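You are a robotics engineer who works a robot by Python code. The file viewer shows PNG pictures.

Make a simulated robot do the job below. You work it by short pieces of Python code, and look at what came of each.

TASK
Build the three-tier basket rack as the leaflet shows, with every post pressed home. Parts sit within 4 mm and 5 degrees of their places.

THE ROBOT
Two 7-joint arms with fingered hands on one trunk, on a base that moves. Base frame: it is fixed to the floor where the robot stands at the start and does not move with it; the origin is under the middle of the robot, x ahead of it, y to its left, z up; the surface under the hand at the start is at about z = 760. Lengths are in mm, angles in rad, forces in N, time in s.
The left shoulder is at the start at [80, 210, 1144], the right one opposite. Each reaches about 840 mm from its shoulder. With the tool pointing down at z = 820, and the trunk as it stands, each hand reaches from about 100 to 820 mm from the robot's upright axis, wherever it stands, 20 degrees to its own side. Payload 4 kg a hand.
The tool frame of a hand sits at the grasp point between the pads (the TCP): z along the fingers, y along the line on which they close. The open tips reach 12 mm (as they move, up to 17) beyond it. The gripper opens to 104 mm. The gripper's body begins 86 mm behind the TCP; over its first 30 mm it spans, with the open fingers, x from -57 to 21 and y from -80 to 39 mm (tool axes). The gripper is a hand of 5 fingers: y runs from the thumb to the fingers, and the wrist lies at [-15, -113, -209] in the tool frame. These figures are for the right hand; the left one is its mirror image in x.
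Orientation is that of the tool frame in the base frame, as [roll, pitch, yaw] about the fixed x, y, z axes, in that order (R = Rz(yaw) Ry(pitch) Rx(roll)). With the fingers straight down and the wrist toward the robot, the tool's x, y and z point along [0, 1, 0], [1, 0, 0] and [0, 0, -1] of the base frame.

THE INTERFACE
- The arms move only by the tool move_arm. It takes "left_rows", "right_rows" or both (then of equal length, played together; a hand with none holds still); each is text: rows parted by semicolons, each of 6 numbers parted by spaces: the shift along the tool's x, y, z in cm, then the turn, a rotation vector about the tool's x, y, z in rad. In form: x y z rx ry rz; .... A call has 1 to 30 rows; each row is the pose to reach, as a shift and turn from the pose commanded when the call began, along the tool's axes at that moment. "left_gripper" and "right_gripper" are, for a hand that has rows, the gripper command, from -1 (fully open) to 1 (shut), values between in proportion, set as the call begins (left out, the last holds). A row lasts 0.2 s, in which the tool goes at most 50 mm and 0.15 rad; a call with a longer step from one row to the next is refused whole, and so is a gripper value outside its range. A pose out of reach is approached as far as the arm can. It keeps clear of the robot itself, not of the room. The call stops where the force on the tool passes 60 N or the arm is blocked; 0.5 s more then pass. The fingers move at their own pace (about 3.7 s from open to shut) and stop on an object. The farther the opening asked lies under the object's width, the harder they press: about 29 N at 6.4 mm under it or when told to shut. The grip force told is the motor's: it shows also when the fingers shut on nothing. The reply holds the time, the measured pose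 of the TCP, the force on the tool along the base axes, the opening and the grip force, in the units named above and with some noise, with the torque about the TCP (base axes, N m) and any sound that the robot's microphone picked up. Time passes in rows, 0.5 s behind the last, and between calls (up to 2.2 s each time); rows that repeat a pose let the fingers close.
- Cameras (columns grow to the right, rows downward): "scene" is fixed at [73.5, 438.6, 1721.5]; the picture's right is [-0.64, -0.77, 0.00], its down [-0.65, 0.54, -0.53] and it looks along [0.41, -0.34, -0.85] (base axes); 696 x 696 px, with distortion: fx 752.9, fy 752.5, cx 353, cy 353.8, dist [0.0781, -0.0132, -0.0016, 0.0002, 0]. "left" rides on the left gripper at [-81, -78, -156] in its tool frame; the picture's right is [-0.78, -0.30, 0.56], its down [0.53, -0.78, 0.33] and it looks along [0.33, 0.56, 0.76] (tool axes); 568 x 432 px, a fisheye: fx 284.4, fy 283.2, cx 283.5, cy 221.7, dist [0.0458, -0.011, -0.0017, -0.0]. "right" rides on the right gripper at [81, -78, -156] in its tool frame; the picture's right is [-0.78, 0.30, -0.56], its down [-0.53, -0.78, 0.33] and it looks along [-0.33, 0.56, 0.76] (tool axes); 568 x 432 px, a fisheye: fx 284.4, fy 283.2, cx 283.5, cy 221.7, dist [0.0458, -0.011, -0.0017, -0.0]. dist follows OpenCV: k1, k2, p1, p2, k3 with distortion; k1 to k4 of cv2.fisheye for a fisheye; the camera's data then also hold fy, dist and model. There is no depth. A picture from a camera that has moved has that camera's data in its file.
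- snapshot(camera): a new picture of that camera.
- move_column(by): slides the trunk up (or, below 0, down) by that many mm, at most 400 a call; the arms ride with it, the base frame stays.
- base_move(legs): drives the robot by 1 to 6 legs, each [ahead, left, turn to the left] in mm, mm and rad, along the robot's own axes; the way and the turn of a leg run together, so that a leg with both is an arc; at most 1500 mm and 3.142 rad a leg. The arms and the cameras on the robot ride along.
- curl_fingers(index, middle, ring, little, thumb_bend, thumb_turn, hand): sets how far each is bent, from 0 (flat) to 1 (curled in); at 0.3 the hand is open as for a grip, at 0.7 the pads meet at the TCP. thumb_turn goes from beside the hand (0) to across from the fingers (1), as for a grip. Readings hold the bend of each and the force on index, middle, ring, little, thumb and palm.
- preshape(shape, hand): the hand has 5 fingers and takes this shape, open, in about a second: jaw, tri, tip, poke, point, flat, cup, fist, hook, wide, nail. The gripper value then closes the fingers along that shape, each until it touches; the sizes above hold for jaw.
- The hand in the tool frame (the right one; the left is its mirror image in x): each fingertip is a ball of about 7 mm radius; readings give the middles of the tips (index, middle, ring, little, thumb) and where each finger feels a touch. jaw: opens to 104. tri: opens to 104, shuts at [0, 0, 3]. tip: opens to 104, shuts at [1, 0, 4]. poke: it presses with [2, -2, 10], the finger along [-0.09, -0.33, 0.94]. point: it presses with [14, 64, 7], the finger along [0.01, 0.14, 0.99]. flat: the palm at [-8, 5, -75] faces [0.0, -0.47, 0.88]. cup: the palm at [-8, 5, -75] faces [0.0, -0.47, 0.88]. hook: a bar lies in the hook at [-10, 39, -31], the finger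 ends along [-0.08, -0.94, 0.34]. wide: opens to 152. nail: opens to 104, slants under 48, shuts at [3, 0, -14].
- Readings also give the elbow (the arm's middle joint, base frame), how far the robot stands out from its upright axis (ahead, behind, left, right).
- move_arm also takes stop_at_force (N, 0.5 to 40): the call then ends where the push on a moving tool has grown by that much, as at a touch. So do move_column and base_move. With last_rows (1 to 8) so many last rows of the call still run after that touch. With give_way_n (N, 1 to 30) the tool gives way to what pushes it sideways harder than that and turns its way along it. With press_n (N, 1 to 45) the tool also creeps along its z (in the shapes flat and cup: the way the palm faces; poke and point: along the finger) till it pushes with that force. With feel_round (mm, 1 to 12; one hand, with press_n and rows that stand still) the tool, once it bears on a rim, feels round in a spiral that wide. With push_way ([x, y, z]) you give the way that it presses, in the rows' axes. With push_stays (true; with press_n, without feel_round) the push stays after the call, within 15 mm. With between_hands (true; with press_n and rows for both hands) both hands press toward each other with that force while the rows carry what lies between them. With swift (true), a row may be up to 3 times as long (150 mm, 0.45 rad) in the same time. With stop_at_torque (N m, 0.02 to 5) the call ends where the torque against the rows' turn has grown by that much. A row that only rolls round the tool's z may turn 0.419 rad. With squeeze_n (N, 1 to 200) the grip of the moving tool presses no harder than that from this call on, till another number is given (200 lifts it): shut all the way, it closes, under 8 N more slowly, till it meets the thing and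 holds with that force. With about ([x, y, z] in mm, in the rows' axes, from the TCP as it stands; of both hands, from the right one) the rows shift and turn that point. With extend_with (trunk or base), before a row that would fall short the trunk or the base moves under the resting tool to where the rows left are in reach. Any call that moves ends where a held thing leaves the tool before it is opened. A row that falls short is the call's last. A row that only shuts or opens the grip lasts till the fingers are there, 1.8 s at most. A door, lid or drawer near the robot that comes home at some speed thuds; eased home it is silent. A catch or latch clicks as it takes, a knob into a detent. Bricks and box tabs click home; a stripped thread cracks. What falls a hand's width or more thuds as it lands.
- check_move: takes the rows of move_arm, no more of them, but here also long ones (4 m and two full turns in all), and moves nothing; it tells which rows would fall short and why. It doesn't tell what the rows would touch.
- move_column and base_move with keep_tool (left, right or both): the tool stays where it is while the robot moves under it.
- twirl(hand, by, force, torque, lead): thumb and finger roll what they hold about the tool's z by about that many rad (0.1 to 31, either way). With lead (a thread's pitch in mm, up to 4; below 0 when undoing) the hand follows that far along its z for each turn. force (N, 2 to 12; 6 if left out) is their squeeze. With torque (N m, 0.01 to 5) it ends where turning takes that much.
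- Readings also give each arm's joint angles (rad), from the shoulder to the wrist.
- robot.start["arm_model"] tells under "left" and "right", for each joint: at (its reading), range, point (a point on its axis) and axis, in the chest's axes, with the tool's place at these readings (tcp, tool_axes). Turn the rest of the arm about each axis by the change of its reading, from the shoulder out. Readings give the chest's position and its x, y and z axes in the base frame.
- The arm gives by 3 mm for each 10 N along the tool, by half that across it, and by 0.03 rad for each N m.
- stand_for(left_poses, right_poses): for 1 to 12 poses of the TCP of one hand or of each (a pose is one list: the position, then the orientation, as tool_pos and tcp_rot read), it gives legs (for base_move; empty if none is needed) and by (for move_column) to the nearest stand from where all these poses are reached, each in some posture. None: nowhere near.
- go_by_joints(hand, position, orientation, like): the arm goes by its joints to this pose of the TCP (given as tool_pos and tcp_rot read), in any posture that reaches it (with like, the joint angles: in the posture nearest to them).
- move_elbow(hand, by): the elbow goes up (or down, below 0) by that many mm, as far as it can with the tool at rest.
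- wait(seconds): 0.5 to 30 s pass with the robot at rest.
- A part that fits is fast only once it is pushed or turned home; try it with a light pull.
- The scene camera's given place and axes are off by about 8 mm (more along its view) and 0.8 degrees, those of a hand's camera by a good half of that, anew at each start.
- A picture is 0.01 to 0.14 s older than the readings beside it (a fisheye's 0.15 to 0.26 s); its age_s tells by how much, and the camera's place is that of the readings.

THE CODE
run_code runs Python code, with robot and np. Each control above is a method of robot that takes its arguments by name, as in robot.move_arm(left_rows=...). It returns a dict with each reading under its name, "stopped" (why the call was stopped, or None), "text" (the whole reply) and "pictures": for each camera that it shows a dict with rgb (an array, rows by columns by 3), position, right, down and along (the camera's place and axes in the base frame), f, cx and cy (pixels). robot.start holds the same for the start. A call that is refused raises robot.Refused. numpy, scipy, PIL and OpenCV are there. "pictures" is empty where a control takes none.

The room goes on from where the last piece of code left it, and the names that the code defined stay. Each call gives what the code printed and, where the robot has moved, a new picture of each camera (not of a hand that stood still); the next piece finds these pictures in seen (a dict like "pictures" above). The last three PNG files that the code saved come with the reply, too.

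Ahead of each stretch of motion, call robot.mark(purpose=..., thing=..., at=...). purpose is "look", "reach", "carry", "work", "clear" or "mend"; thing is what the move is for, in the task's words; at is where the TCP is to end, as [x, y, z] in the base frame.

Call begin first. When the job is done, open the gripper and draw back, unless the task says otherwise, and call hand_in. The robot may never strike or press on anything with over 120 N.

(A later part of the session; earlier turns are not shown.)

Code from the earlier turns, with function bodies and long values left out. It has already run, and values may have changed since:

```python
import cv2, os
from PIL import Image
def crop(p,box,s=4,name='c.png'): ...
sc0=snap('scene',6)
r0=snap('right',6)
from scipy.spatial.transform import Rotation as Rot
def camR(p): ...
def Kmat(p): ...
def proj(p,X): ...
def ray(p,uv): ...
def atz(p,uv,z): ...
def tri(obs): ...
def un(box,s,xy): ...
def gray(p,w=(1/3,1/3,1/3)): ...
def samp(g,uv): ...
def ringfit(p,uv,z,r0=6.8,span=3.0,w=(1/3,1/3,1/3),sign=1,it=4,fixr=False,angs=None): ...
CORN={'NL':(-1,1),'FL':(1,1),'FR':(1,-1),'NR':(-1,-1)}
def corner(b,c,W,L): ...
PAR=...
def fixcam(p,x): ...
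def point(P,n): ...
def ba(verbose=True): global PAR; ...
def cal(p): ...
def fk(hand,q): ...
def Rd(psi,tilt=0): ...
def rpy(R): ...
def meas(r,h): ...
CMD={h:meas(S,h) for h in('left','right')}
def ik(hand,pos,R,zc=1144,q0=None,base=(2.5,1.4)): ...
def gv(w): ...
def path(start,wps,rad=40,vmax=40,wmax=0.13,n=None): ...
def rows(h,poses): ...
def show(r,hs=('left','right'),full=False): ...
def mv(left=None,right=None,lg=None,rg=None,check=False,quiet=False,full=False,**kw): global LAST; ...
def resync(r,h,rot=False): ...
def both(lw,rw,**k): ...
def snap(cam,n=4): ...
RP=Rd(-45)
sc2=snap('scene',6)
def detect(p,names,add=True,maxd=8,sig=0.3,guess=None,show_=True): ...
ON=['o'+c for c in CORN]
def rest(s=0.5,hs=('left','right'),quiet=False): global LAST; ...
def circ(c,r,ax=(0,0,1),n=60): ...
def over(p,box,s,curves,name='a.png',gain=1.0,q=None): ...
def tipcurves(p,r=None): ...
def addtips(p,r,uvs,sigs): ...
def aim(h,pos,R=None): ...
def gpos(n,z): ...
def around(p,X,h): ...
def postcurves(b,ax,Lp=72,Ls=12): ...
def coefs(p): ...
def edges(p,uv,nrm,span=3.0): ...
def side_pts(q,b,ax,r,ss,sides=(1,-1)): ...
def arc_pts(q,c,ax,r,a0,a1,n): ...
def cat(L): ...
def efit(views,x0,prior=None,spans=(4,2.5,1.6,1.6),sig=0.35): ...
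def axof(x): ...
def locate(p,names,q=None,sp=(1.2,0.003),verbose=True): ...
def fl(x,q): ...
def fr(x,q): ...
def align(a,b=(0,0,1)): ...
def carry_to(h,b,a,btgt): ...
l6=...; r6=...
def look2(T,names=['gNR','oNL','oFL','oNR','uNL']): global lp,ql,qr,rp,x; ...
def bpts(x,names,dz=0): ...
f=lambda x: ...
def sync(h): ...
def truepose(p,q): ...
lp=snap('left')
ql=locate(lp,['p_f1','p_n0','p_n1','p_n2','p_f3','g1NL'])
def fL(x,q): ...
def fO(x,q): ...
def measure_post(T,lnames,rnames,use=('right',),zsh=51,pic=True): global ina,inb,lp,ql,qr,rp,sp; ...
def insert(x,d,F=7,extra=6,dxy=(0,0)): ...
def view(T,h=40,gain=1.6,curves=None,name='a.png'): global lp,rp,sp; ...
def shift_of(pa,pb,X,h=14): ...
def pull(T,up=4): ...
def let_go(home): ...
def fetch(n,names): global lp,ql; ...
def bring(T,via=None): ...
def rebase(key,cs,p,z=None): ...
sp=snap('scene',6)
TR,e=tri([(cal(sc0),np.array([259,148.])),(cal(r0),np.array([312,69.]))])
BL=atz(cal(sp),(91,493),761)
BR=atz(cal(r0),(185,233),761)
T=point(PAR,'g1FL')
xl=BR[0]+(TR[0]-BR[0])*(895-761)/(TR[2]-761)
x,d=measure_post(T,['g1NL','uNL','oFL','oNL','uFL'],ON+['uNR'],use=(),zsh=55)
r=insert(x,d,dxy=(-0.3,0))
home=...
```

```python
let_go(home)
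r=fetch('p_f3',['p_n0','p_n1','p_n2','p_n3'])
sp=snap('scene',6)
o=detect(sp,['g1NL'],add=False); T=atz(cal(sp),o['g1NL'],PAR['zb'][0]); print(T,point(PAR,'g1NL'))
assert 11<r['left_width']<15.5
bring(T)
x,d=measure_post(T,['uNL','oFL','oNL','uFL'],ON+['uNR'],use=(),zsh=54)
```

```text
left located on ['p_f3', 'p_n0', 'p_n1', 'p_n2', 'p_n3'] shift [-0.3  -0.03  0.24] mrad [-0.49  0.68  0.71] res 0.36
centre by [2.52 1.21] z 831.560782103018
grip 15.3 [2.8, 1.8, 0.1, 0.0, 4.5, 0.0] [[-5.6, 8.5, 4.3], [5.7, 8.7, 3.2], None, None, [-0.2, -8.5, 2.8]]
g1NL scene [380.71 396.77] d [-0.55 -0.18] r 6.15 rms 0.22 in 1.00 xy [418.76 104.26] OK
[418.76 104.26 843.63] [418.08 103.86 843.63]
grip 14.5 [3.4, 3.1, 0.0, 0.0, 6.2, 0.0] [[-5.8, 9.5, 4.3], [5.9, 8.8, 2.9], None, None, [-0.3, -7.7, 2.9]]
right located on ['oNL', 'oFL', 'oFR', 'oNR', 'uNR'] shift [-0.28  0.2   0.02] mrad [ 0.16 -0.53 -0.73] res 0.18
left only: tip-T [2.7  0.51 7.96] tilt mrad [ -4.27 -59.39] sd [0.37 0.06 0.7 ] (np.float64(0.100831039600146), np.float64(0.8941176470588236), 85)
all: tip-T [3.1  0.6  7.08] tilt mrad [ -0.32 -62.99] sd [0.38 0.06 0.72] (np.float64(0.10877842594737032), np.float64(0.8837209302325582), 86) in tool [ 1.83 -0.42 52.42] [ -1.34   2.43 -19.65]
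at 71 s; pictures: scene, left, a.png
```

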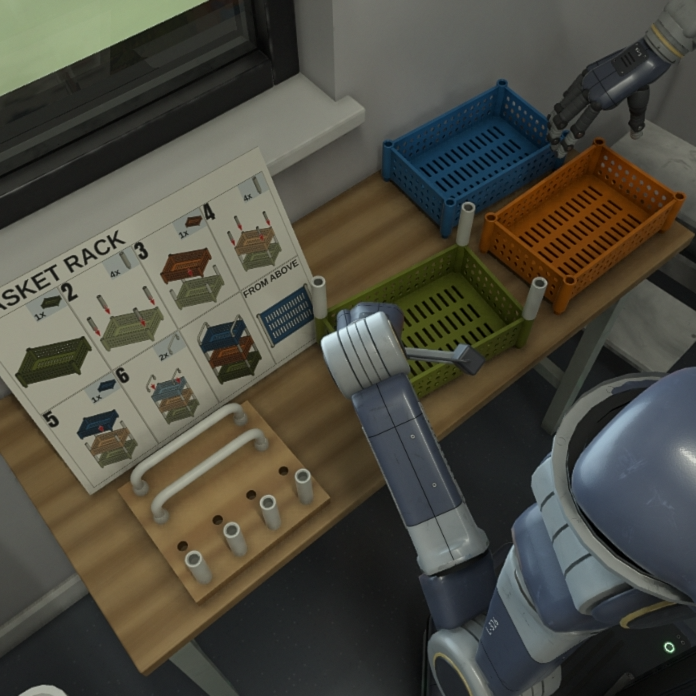

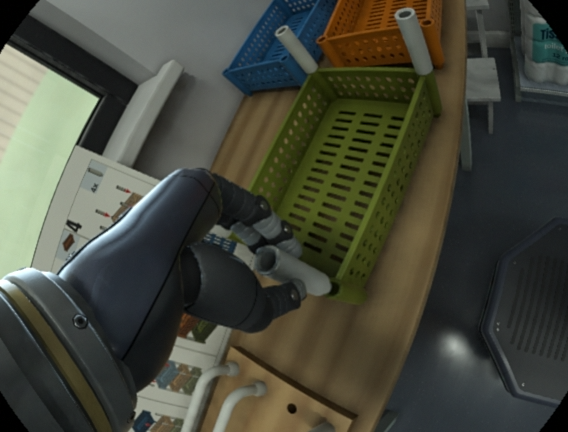

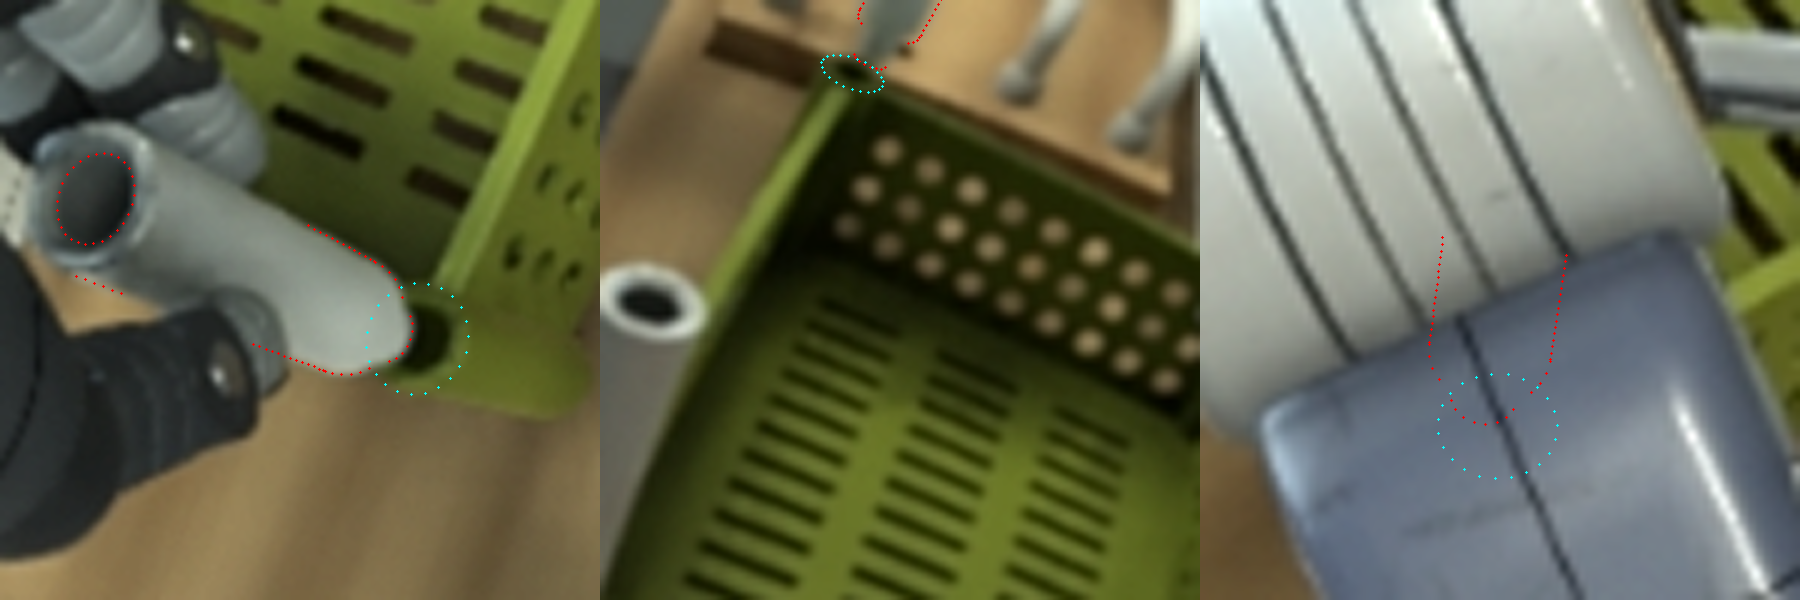

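```python
r=insert(x,d,dxy=(0.4,0))
if r.get('heard')=='snap': home=pull(T)
else: view(T)
```

```text
t 73.4 stopped stopped in row 9 (left hand): the force on the tool changed by as much as was asked; the commanded pose now lies on the row's line, as far along as the tool got
   left_touch : [[-6.4, 10.4, 3.6], [5.3, 9.3, 3.7], None, None, [-0.6, -7.5, 3.3]]
   left joints allow a turn about the tool's z of : [3.316, -2.443]
   heard : snap
   stopped in row 9 (left hand) : the force on the tool changed by as much as was asked; the commanded pose now lies on the row's line, as far along as the tool got
left [417.8 107.  896.6] err [-0.52  1.25  6.54] rot err mrad [-1.54 -4.31  0.12] F [0.0, -0.2, 0.6] M [-0.01, 0.02, -0.02] w 14.0 gf 7.9 [4.4, 3.6, 0.0, 0.0, 6.8, 0.0]
z above home 0.543713731122125 heard snap
rose 3.8999999999999773 mean F [0.43, -0.44, -1.35] w 15.0 [3.9, 2.6, 0.0, 0.0, 6.6, 0.0] None
basket corner vs hand (0 = came along) (array([0.18, 0.52]), -0.8, 1.0)
basket corner in right cam (array([-0.2 , -1.15]), 2.1, 0.99)
at 75 s; pictures: scene, left, b.png
```

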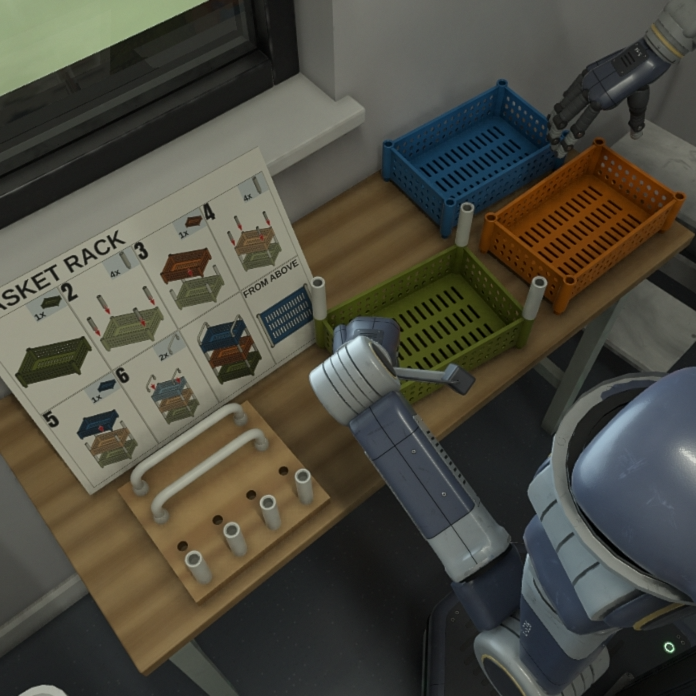

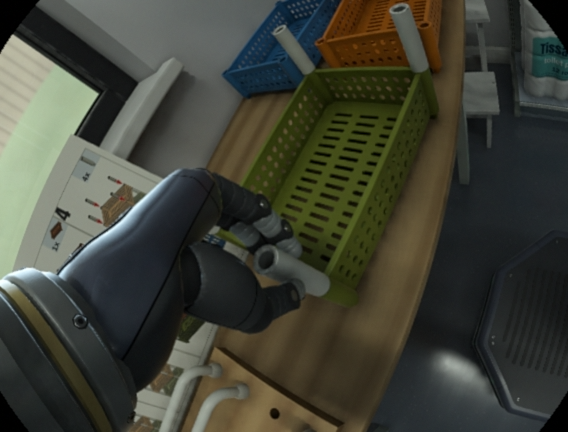

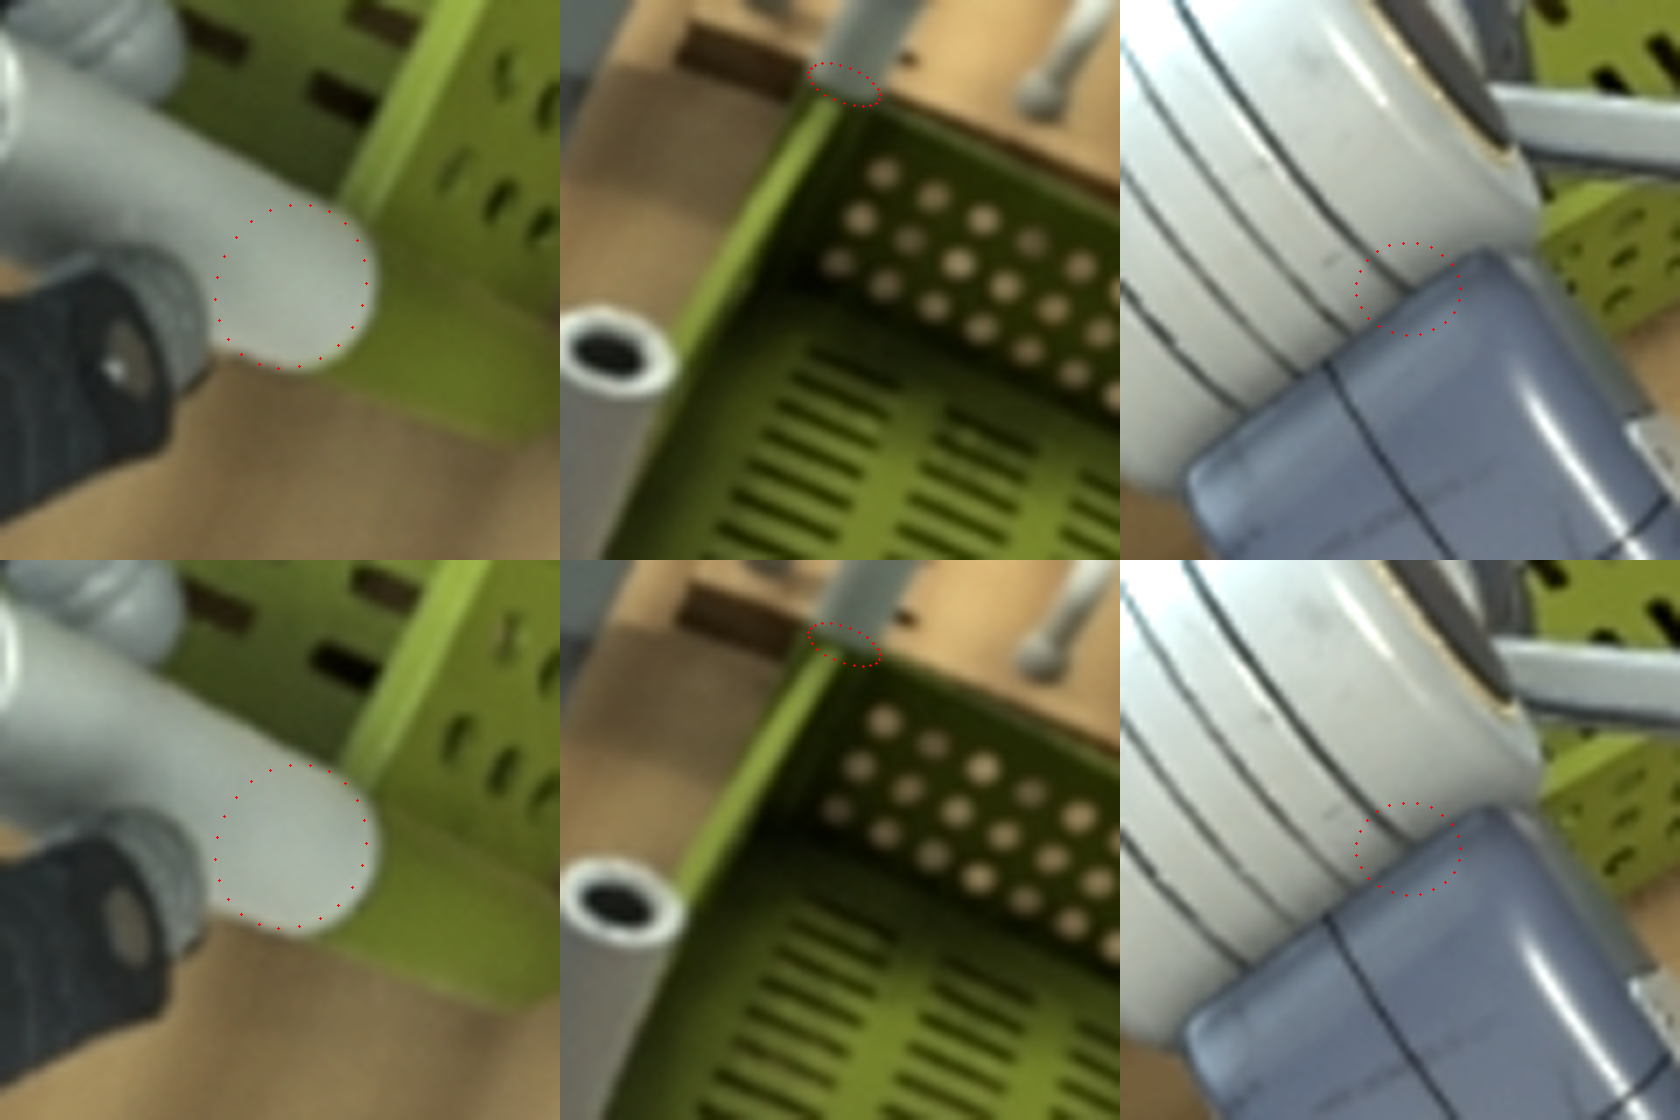

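```python
let_go(home)
def line(a,b,n=30): return np.linspace(a,b,n)
def bframe(x):
    R=Rot.from_rotvec(x[3:6]).as_matrix(); return lambda v:np.array(x[:3])+np.array(v,float)@R.T
def bcurves(x,wy=125,wx=80,rim=3.5,zr=0,H=70):
    F=bframe(x); cs=[]
    for c,(sx,sy) in CORN.items():
        cs.append(np.vstack([F(circ([sx*80,sy*125,1.5],10,n=24)),F(circ([sx*80,sy*125,1.5-H],10,n=24)),F(circ([sx*80,sy*125,1.5-H-13.5],5.6,n=14))]))
    for sy in(1,-1):
        cs.append(np.vstack([F(line([-68,sy*(wy+k*rim),zr],[68,sy*(wy+k*rim),zr],16)) for k in(1,-1)]))
        cs.append(np.vstack([F(line([sy*(wx+k*rim),-113,zr],[sy*(wx+k*rim),113,zr],20)) for k in(1,-1)]))
    return cs
xo=np.r_[PAR['o'][:2],PAR['zb'],0,0,PAR['o'][2]]
over(l6,(345,130,568,275),6,bcurves(xo),'a.png',1.2,q=locate(l6,['oNL','oFL','oNR','uNL']))
over(r6,(100,135,310,432),5,bcurves(xo),'b.png',1.5,q=locate(r6,ON))
```

```text
left located on ['oNL', 'oFL', 'oNR'] shift [ 0.39 -0.4   1.21] mrad [-0.84  0.99 -1.62] res 0.36
right located on ['oNL', 'oFL', 'oFR', 'oNR'] shift [ 0.08 -0.31  0.71] mrad [-0.64  0.67 -0.41] res 0.15
at 77 s; pictures: scene, left, a.png, b.png
```

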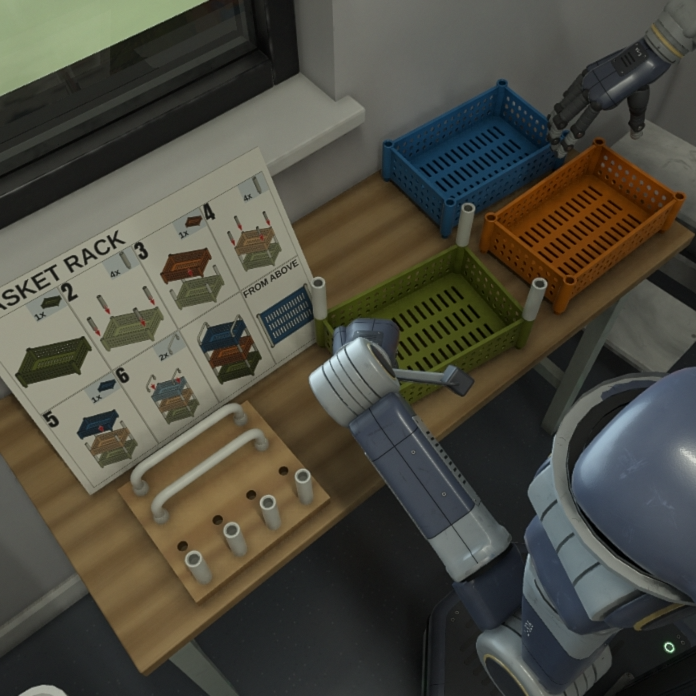

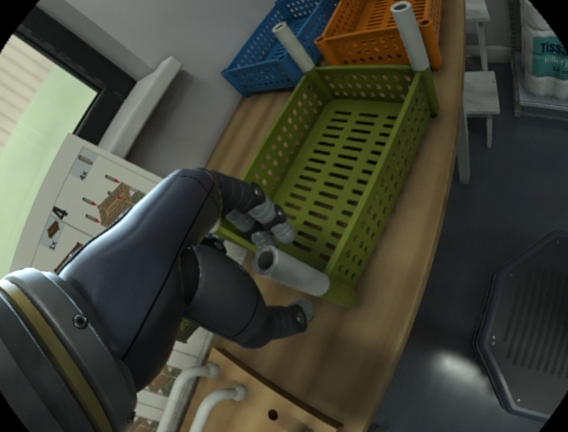

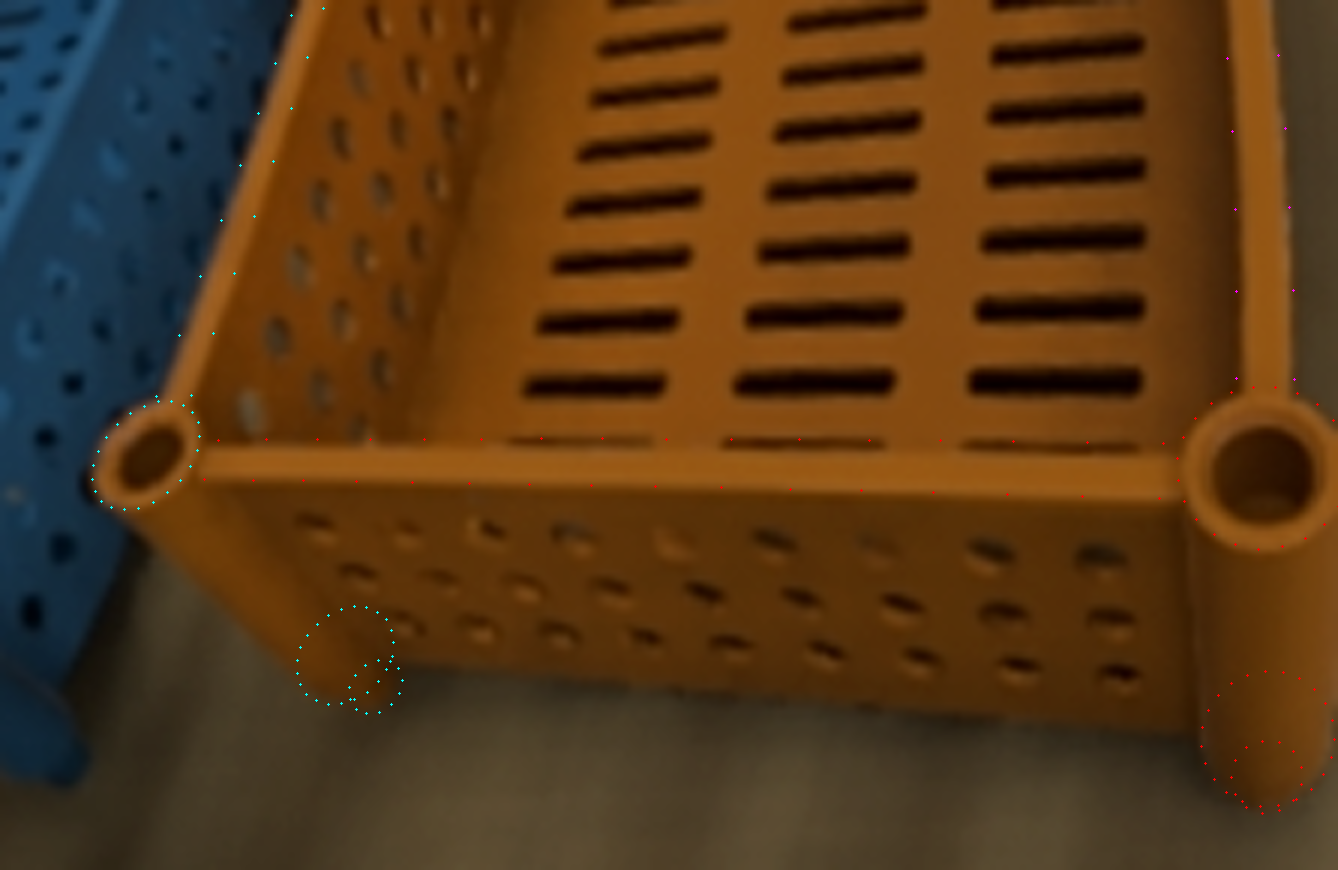

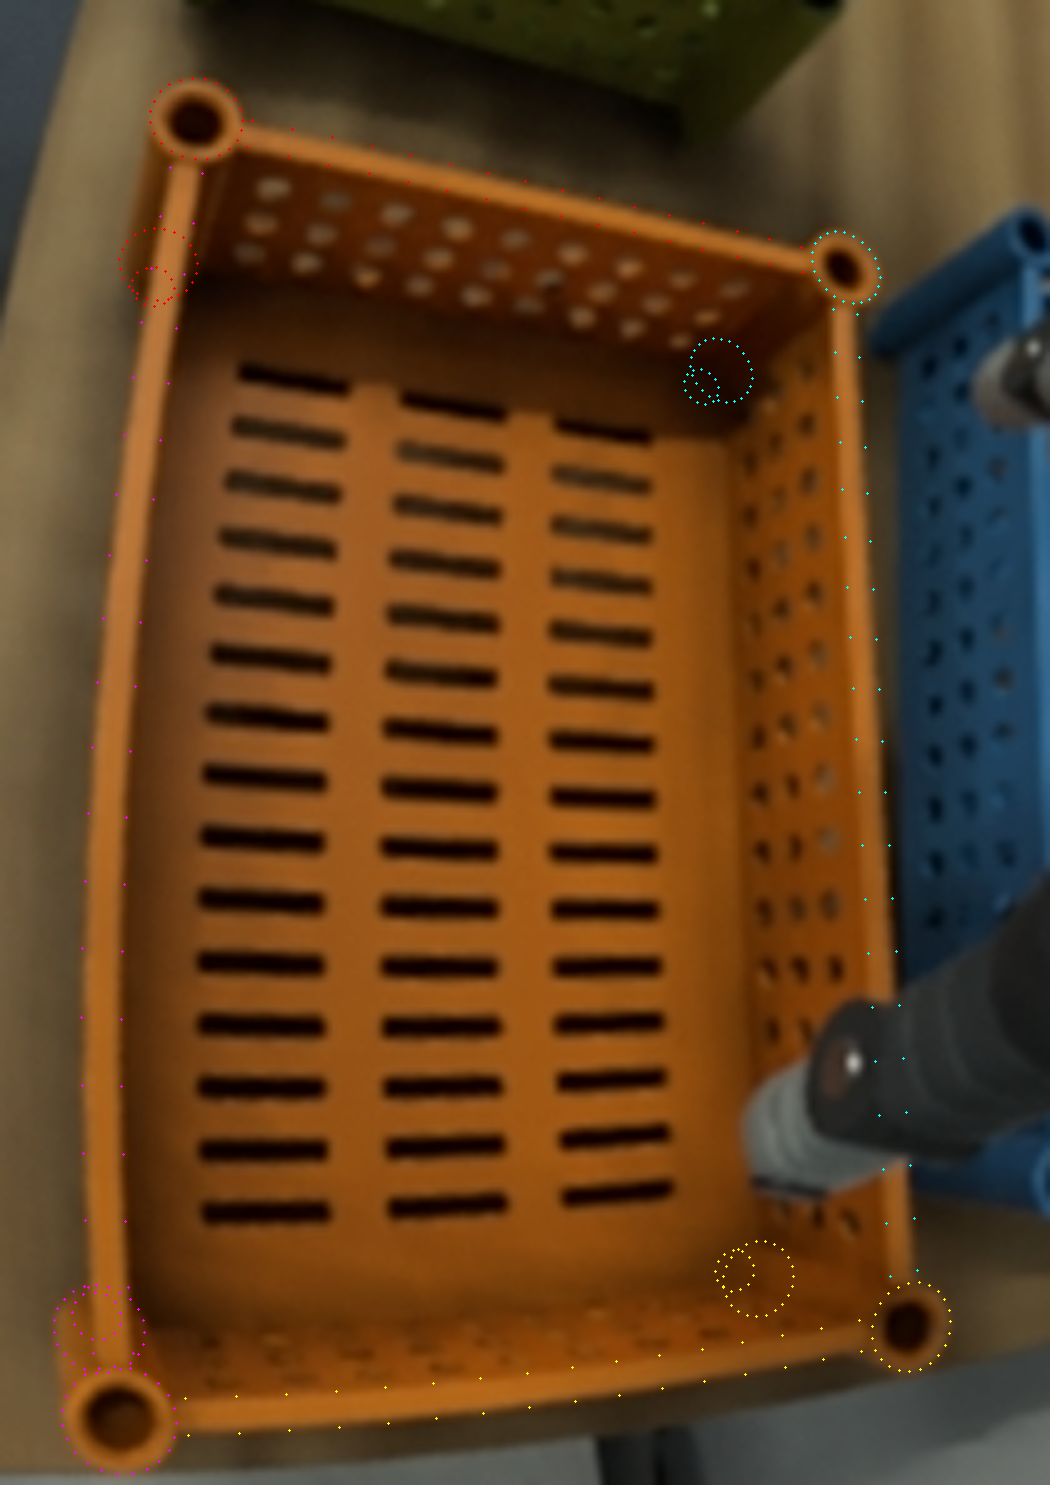

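```python
sp=snap('scene',6); rp=snap('right',5); lp=snap('left',5)
qr=locate(rp,ON+['uNR']); qs=cal(sp)
for c in['FL','FR','NR']:
    X=point(PAR,'g1'+c)+[0,0,74]; o=[]
    for q in(qs,qr):
        f=ringfit(q,proj(q,X)[0],X[2],r0=6.2)
        if f is not None and f[0][1]>3: o.append((q,f[0])); print(c,q['cam'],np.round(f[1:],2),atz(q,f[0],X[2])-X)
    if len(o)==2: print('  tri',tri(o))
def hands(xb,depth=15,dz=0):
    """TCP poses on the two end walls for basket pose xb=(x,y,z of rings,yaw)"""
    c=np.array(xb[:3],float)+[0,0,dz-depth-1.5]; u=np.array([-np.sin(xb[3]),np.cos(xb[3]),0]); a=np.degrees(xb[3])
    return (c+125*u,Rd(a-90)),(c-125*u,Rd(a+90))
XO=np.r_[PAR['o'][:2],PAR['zb'],PAR['o'][2]]
hl,hr=hands(XO,dz=45)
sync('left'); sync('right'); p0=CMD['left'][0]
m=both([(np.r_[p0[:2],962],CMD['left'][1]),(np.r_[hl[0][:2],955],hl[1]),hl],[(np.r_[hr[0][:2],925],hr[1]),hr],rad=30)
c=mv(**m,check=True)
if 'every row is in reach' in c['text']:
    robot.mark(purpose='reach',thing='orange basket',at=hands(XO)[0][0].tolist())
    LAST=robot.preshape(shape='tri',hand='right')
    r=mv(**m,lg=gv(36),rg=gv(36),full=True); rest(0.5,quiet=True)
    sp=snap('scene',6); rp=snap('right',5); lp=snap('left',5)
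```

```text
right located on ['oNL', 'oFL', 'oFR', 'oNR', 'uNR'] shift [-0.38  0.15  0.04] mrad [ 0.3  -0.35 -0.76] res 0.18
FL scene [6.03 0.14 1.  ] [-0.01  0.82  0.  ]
FL right [4.65 0.65 1.  ] [1.02 6.38 0.  ]
  tri (array([575.6 ,  83.97, 919.46]), [array([-0. , -0.1]), array([-0.1, -0. ])])
FR scene [6.11 0.18 1.  ] [0.53 0.72 0.  ]
FR right [5.34 0.48 1.  ] [0.69 3.17 0.  ]
  tri (array([ 542.76, -163.91,  918.87]), [array([0., 0.]), array([0.1, 0. ])])
NR scene [6.04 0.51 1.  ] [ 0.11  0.78 -0.  ]
NR right [5.47 0.32 1.  ] [-0.28  2.34  0.  ]
  tri (array([ 384.26, -142.79,  918.4 ]), [array([0., 0.]), array([0.1, 0. ])])
every row is in reach
left fingertips at the last pose, as now bent (base frame): [[459.0, -262.0, 869.0], [476.0, -261.0, 870.0], [493.0, -225.0, 929.0], [504.0, -225.0, 935.0], [468.0, -205.0, 870.0]]
right fingertips at the last pose, as now bent (base frame): [[466.0, -425.0, 869.0], [483.0, -424.0, 868.0], [500.0, -424.0, 872.0], [515.0, -426.0, 891.0], [473.0, -542.0, 871.0]]
t 81.8 stopped None
   left joints allow a turn about the tool's z of : [0.349, -1.92]
   right joints allow a turn about the tool's z of : [4.538, 0.0]
left [ 467.1 -237.1  872.5] err [-2.73 -3.25  0.37] rot err mrad [-2.57 -2.02 -0.2 ] F [1.1, -0.1, -0.2] M [0.0, -0.04, 0.0] w 37.4 gf 0.1 [0.0, 0.0, 0.0, 0.1, 0.1, 0.1]
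   tips [[-9.4, 24.7, 4.4], [8.8, 25.2, 4.0], [25.1, -5.9, -54.9], [36.2, -8.1, -61.3], [0.8, -26.0, 2.6]] bend [0.56, 0.57, 0.95, 0.96, 0.56, 1.0] q [-0.417, 0.983, -0.956, 0.627, 1.232, -0.909, -0.841] elbow [308.4, 125.6, 1119.9] chest [3.2, -2.4, 1293.9]
right [ 472.9 -483.3  874. ] err [0.77 0.54 1.87] rot err mrad [ 1.6  -0.99 -3.6 ] F [0.3, 0.2, 0.4] M [-0.02, -0.04, -0.03] w 36.7 gf 0.1 [0.0, 0.0, 0.0, 0.0, 0.1, 0.0]
   tips [[8.7, 25.3, 4.8], [-9.1, 25.4, 4.9], [-25.2, -6.5, -55.4], [-35.6, -8.5, -62.2], [-0.2, -25.8, 3.4]] bend [0.56, 0.56, 0.95, 0.96, 0.56, 1.0] q [0.812, 1.187, -1.098, 0.11, 1.538, -1.681, -2.339] elbow [257.3, -423.8, 1173.0] chest [3.2, -2.4, 1293.9]
at 82 s; pictures: scene, right, left
```

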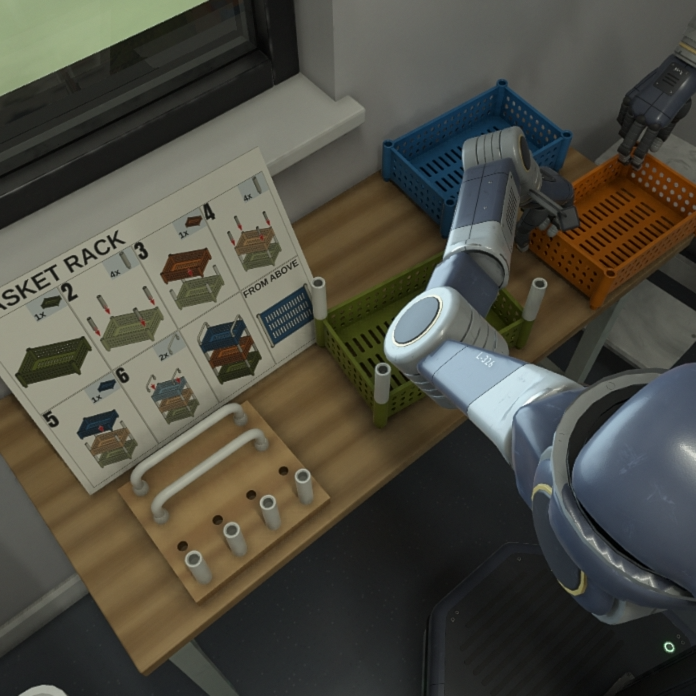

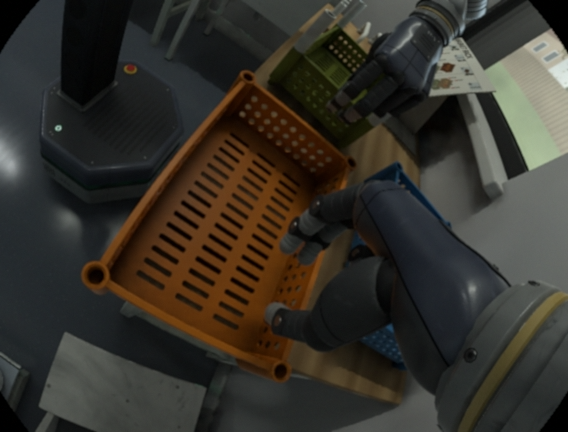

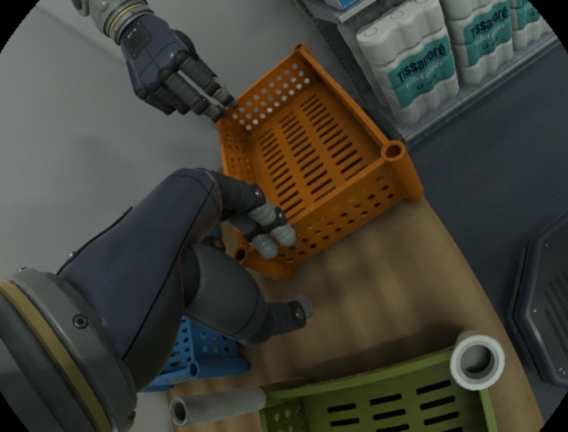

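```python
print(r['text'][-900:])
s2=snap('scene',4); r2=snap('right',4); l2=snap('left',4)
A=[p['rgb'][60:360,440:696] for p in(r['pictures']['scene'],sp,s2)]
Image.fromarray(cv2.resize(np.hstack(A),None,fx=2.4,fy=2.4,interpolation=cv2.INTER_CUBIC)).save('a.png')
Image.fromarray(np.vstack([np.hstack([p['rgb'] for p in(r['pictures']['left'],lp,l2)]),np.hstack([p['rgb'] for p in(r['pictures']['right'],rp,r2)])])).save('b.png')
for n,a,b in[('NL',(247,76),(392,151)),('FL',(351,163),(241,254)),('NR',(96,275),(300,47))]:
    print(n,tri([(cal(rp),np.array(a,float)),(cal(lp),np.array(b,float))]))
print('FR',tri([(cal(rp),np.array([282,371.])),(cal(sp),np.array([648,155.]))]))
print('NL',tri([(cal(rp),np.array([247,76.])),(cal(sp),np.array([611,274.]))]))
```

```text
.9]
right_tool_pos: [472.9, -483.3, 874.0]
right_tcp_rot: [3.14, 0.001, -3.136]
right_force: [0.3, 0.2, 0.4]
right_moment: [-0.02, -0.04, -0.03]
right_width: 36.7
right_gripper_force: 0.1
right_shape: tri
right_bend: [0.56, 0.56, 0.95, 0.96, 0.56, 1.0]
right_finger forces: [0.0, 0.0, 0.0, 0.0, 0.1, 0.0]
right_fingertips: [[8.7, 25.3, 4.8], [-9.1, 25.4, 4.9], [-25.2, -6.5, -55.4], [-35.6, -8.5, -62.2], [-0.2, -25.8, 3.4]]
right_joint angles: [0.812, 1.187, -1.098, 0.11, 1.538, -1.681, -2.339]
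right_elbow: [257.3, -423.8, 1173.0]
left joints allow a turn about the tool's z of: [0.349, -1.92]
right joints allow a turn about the tool's z of: [4.538, 0.0]
trunk travel left (down, up): [-669.0, 171.0]
robot x, y, heading: [1.2, -0.2, -0.007]
stands out: [538.0, 270.0, 292.0, 658.0]
chest position: [3.2, -2.4, 1293.9]
chest axes: [[1.0, 0.0, -0.0027], [0.0, 1.0, 0.0021], [0.0027, -0.0021, 1.0]]
Traceback (most recent call last):
  File "code38", line 4, in <module>
    A=[p['rgb'][60:360,440:696] for p in(r['pictures']['scene'],sp,s2)]
                                         ~~~~~~~~~~~~~^^^^^^^^^
KeyError: 'scene'
at 82 s; pictures: none, as the robot has not moved
```

```python
crop(s2,(440,60,696,360),4,'a.png')
Image.fromarray(cv2.resize(r2['rgb'],None,fx=2.5,fy=2.5,interpolation=cv2.INTER_CUBIC)).save('b.png')
Image.fromarray(cv2.resize(l2['rgb'],None,fx=2.5,fy=2.5,interpolation=cv2.INTER_CUBIC)).save('c.png')
for n,a,b in[('NL',(247,76),(392,151)),('FL',(351,163),(241,254)),('NR',(96,275),(300,47))]:
    print(n,tri([(cal(rp),np.array(a,float)),(cal(lp),np.array(b,float))]))
print('FR',tri([(cal(rp),np.array([282,371.])),(cal(sp),np.array([648,155.]))]))
print('NL',tri([(cal(rp),np.array([247,76.])),(cal(sp),np.array([611,274.]))]))
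print(np.abs(s2['rgb'].astype(int)-sp['rgb'])[150:310,530:696].max(),np.abs(r2['rgb'].astype(int)-rp['rgb']).max())
```

```text
NL (array([ 359.56, -287.4 ,  845.48]), [array([0.3, 0.2]), array([ 0.4, -0.3])])
FL (array([ 520.14, -289.26,  843.63]), [array([-1.2, -0.3]), array([-1.6,  0.4])])
NR (array([ 357.62, -537.24,  827.2 ]), [array([-2.5, -1.7]), array([-1.,  1.])])
FR (array([ 499.47, -538.18,  834.8 ]), [array([-16.4,  -7.9]), array([-3.4, -7.9])])
NL (array([ 358.56, -287.04,  845.11]), [array([-0.5, -0.2]), array([-0.3, -0.2])])
2 7
at 82 s; pictures: a.png, b.png, c.png
```

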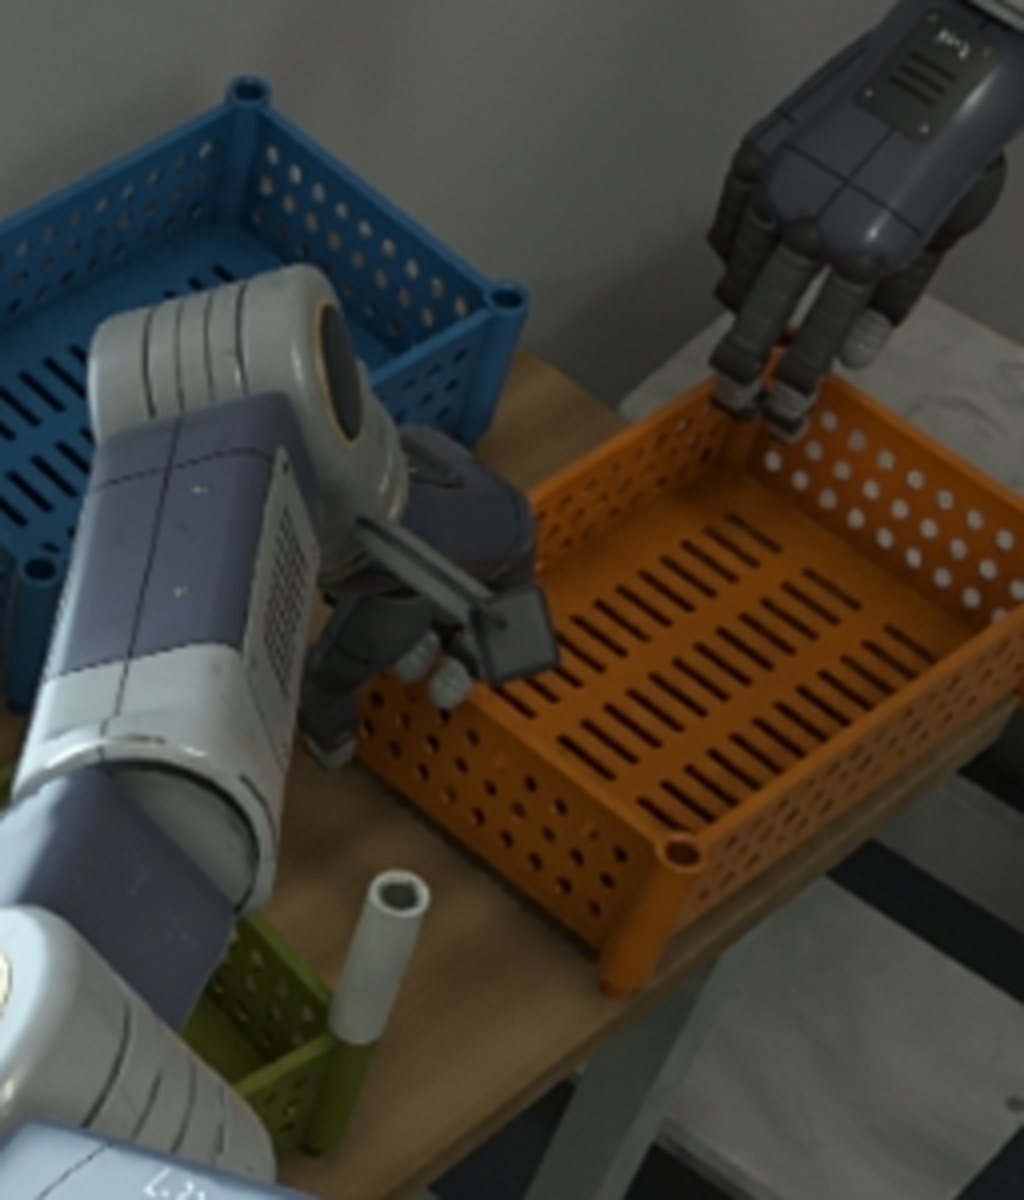

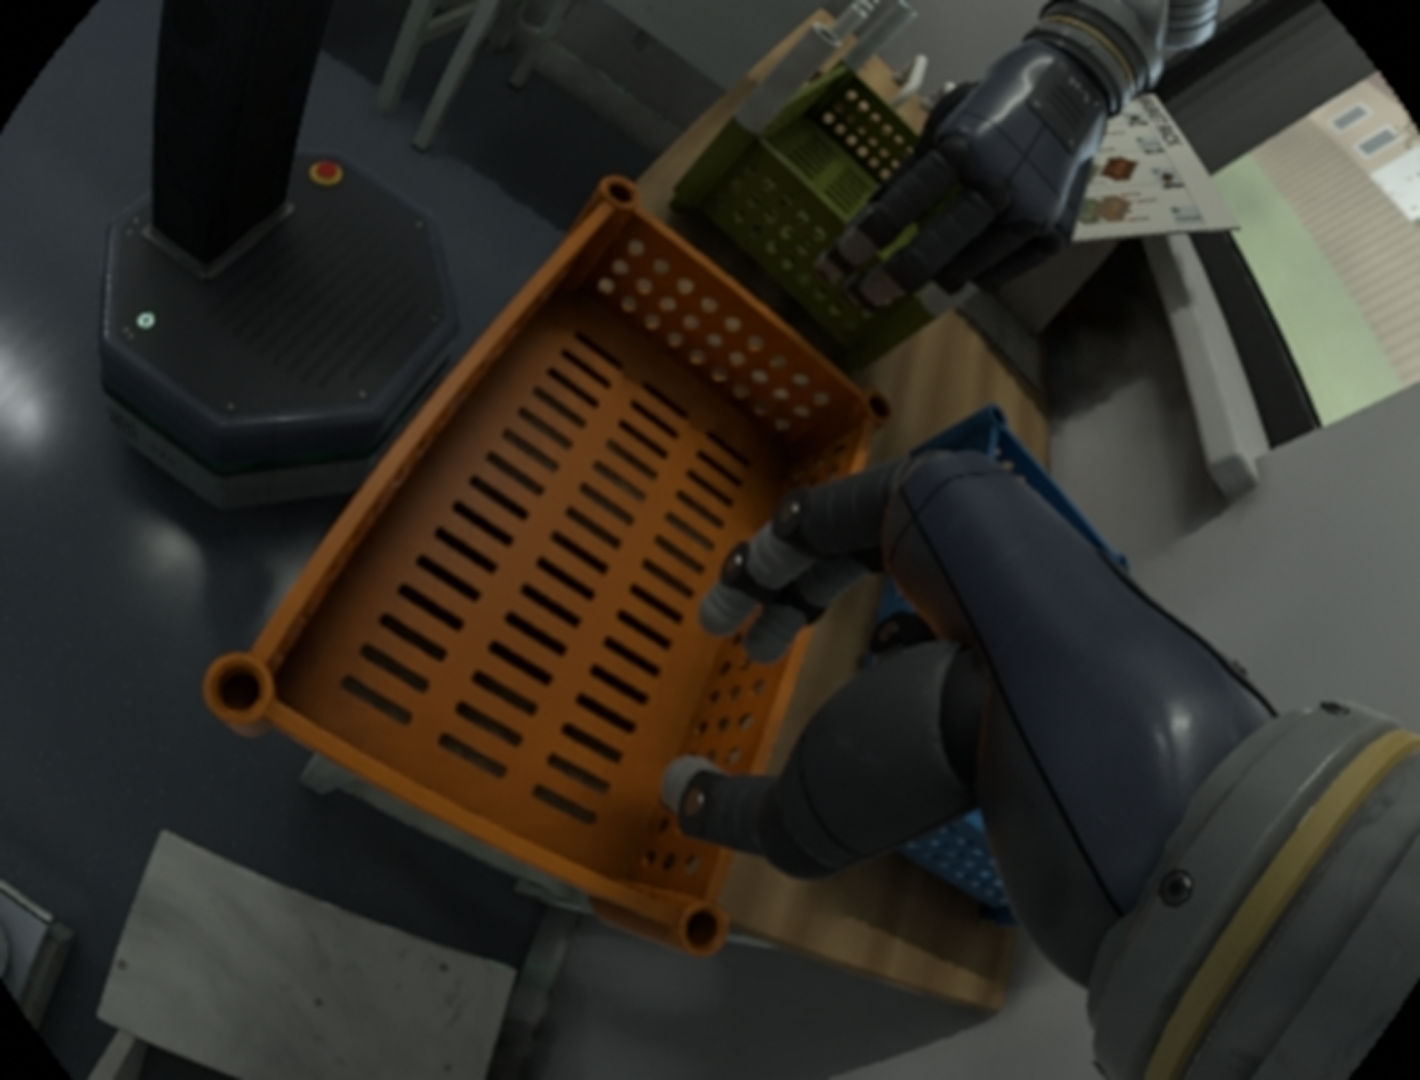

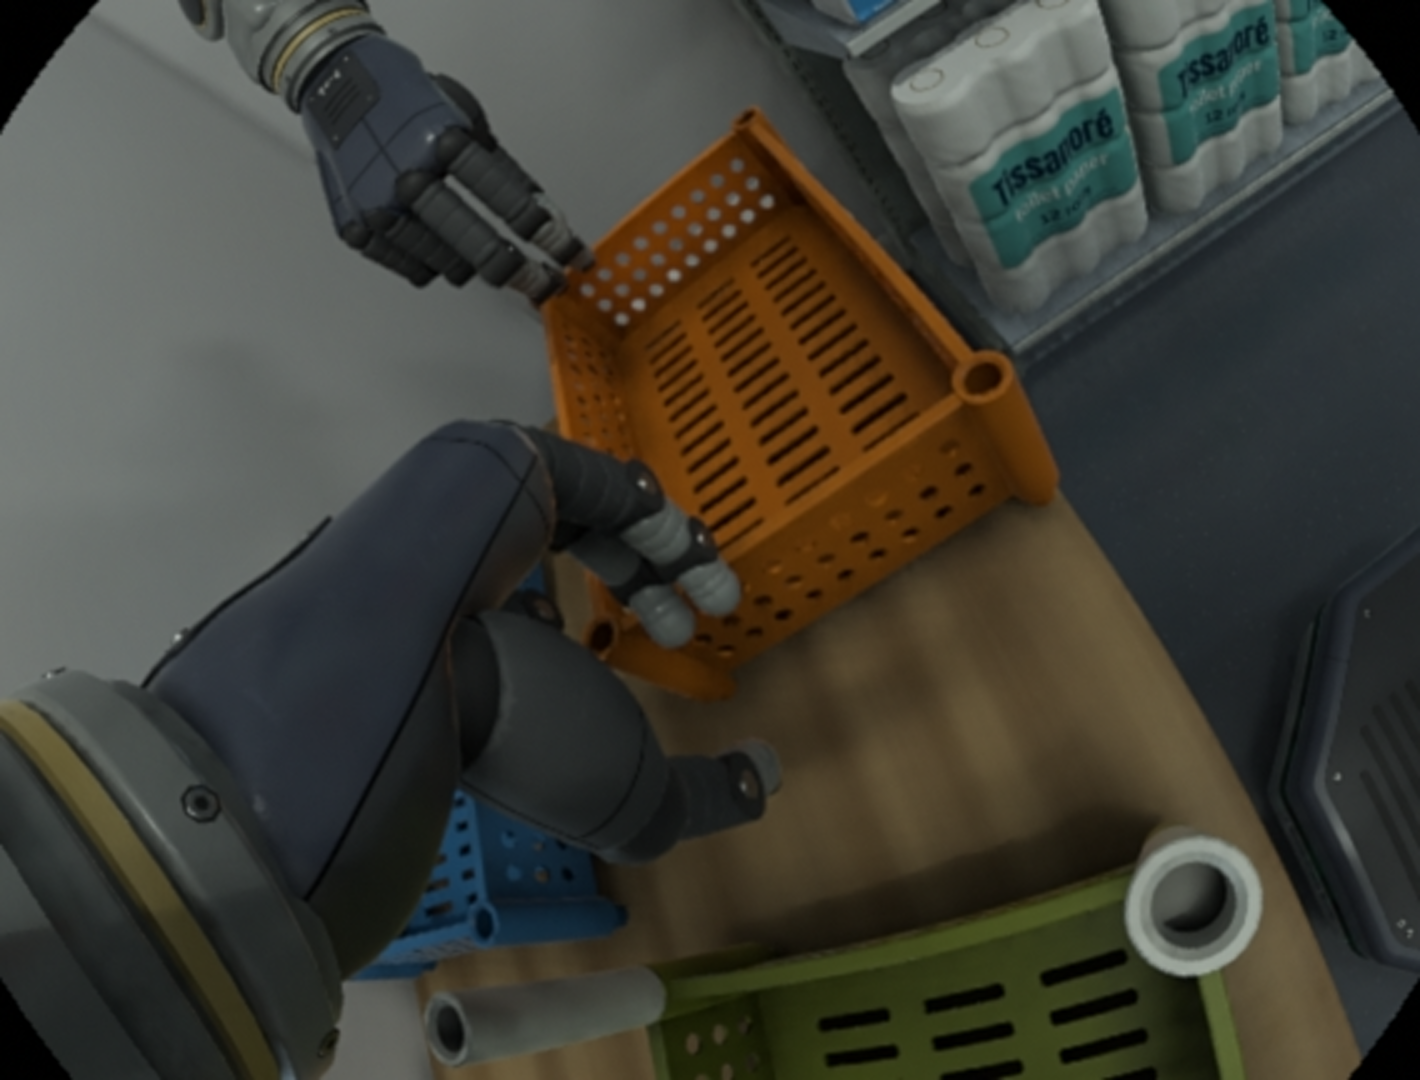

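```python
def point(P,n):
    if n.startswith('p_'): return np.r_[P[n],P['zp']]
    if n in P: return P[n]
    b=P[n[:-2]]
    if len(b)==6:
        sx,sy=CORN[n[-2:]]; return b[:3]+Rot.from_rotvec(b[3:]).apply([sx*P['WL'][0]/2,sy*P['WL'][1]/2,0])
    return np.r_[corner(b,n[-2:],*P['WL']),P['zb'] if len(b)==3 else b[3]]
PAR['t1']=np.r_[PAR['g1'],918.]
PAR['o2']=np.array([438.5,-413,836,0.06,0,-0.01])
detect(s2,['t1NL','t1FL','t1NR','o2NL','uNR'])
detect(r2,['o2NL','o2FL','o2NR','o2FR'],guess={'o2NL':(247,76),'o2FL':(351,163),'o2NR':(96,275),'o2FR':(281,371)})
detect(l2,['o2NL','o2FL','t1FR','t1NR','uNL'],guess={'o2NL':(392,151),'o2FL':(241,254),'t1FR':(179,411),'t1NR':(477,361)})
ba()
print('leg',atz(cal(sc2),(550,430),0),'table corner',atz(cal(sc2),(695,234),761),atz(cal(r2),(399,402),761),'edge',atz(cal(l2),(424,195),761))
print('base outline',atz(cal(r2),[(183,128),(153,167),(87,175),(44,130)],230))
```

```text
t1NL scene [382.34 369.3 ] d [-0.53  0.63] r 6.09 rms 0.39 in 1.00 xy [417.82 104.98] OK
t1FL scene [317.58 282.7 ] d [-0.49  0.51] r 6.06 rms 0.19 in 1.00 xy [576.36  83.43] OK
t1NR scene [539.27 283.6 ] d [-0.45  0.37] r 6.05 rms 0.60 in 1.00 xy [ 384.46 -143.21] rej
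o2NL scene [610.06 272.93] d [ 0.24 -0.91] r 5.93 rms 0.28 in 1.00 xy [ 360.65 -288.86] OK
uNR scene [566.22 134.27] d [-0.14  0.19] r 5.78 rms 0.24 in 1.00 xy [ 598.05 -455.97] OK
o2NL right [247.77  76.58] d [ 1.16 -0.88] r 6.06 rms 0.30 in 1.00 xy [ 360.02 -284.49] OK
o2FL right [351.46 162.22] d [ 1.95 -0.19] r 6.94 rms 0.69 in 1.00 xy [ 522.6  -285.72] rej
o2NR right [ 95.06 274.42] d [1.93 1.9 ] r 6.19 rms 0.65 in 1.00 xy [ 359.08 -537.47] rej
o2FR right [280.17 370.96] d [1.25 0.81] r 6.24 rms 0.38 in 1.00 xy [ 518.65 -538.95] OK
o2NL left [392.69 150.99] d [-0.21 -1.24] r 5.97 rms 0.32 in 1.00 xy [ 359.29 -288.39] OK
o2FL left [240.27 254.3 ] d [ 0.4  -0.27] r 5.64 rms 0.34 in 1.00 xy [ 519.21 -288.9 ] OK
t1FR left [179.59 411.15] d [1.36 2.21] r 5.89 rms 0.21 in 1.00 xy [ 542.07 -164.03] OK
t1NR left [476.84 361.74] d [5.29 1.86] r 6.14 rms 0.05 in 1.00 xy [ 383.1  -142.61] OK
uNL left [193.21 369.02] d [ 1.   -0.07] r 5.78 rms 0.19 in 1.00 xy [ 612.46 -206.43] OK
rms 0.43
scene [ 4.13 -3.08 -9.58 -8.12 -4.06  2.6 ] +- [1.69 1.38 1.31 1.21 1.6  0.94]
left [ 1.5   0.92 -1.57 -7.02 -4.35  6.  ] +- [0.59 0.54 0.91 1.46 1.47 1.09]
right [-3.75 -4.29 -6.9   4.02 -2.58 -2.46] +- [0.95 0.88 0.97 1.98 2.4  1.2 ]
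WL [160.02 250.28] +- [0.2  0.24]
zb [843.4] +- [1.06]
zp [853.89] +- [1.16]
g [468.98 -17.25 -38.85] +- [0.42 0.39 1.21]
o [ 470.76 -358.69    8.79] +- [0.46 0.45 1.21]
u [ 685.77 -336.58  -63.79] +- [0.6  0.52 1.78]
bNR [372.76 230.96 779.03] +- [0.86 0.66 3.38]
bFR [563.04 230.98 779.03] +- [2.03 1.12 3.39]
p_n0 [392.32 256.37] +- [0.5  0.43]
p_f0 [442.25 256.29] +- [0.58 0.42]
p_n1 [392.14 309.79] +- [0.51 0.43]
p_f1 [442.51 309.7 ] +- [0.59 0.44]
p_n2 [392.25 363.14] +- [0.55 0.47]
p_f2 [442.37 363.29] +- [0.59 0.49]
p_n3 [392.03 416.46] +- [0.61 0.55]
p_f3 [442.42 416.54] +- [0.63 0.54]
g1 [ 480.47  -30.7  -134.93] +- [0.45 0.44 1.66]
t1 [479.68 -29.26  -0.14 918.6 ] +- [0.47 0.41 0.   1.09]
o2 [ 438.23 -413.11  838.05   49.7    11.04  -13.08] +- [0.67 0.49 1.53 8.44 4.85 3.83]
leg [ 405.47 -477.64    0.  ] table corner [ 352.04 -521.75  761.  ] [ 794.82 -520.69  761.  ] edge [ 350.93 -280.91  761.  ]
base outline [[ 233.18  115.98  230.  ]
 [ 242.77  -87.24  230.  ]
 [  97.32 -237.99  230.  ]
 [-120.48 -204.15  230.  ]]
at 82 s; pictures: none, as the robot has not moved
```

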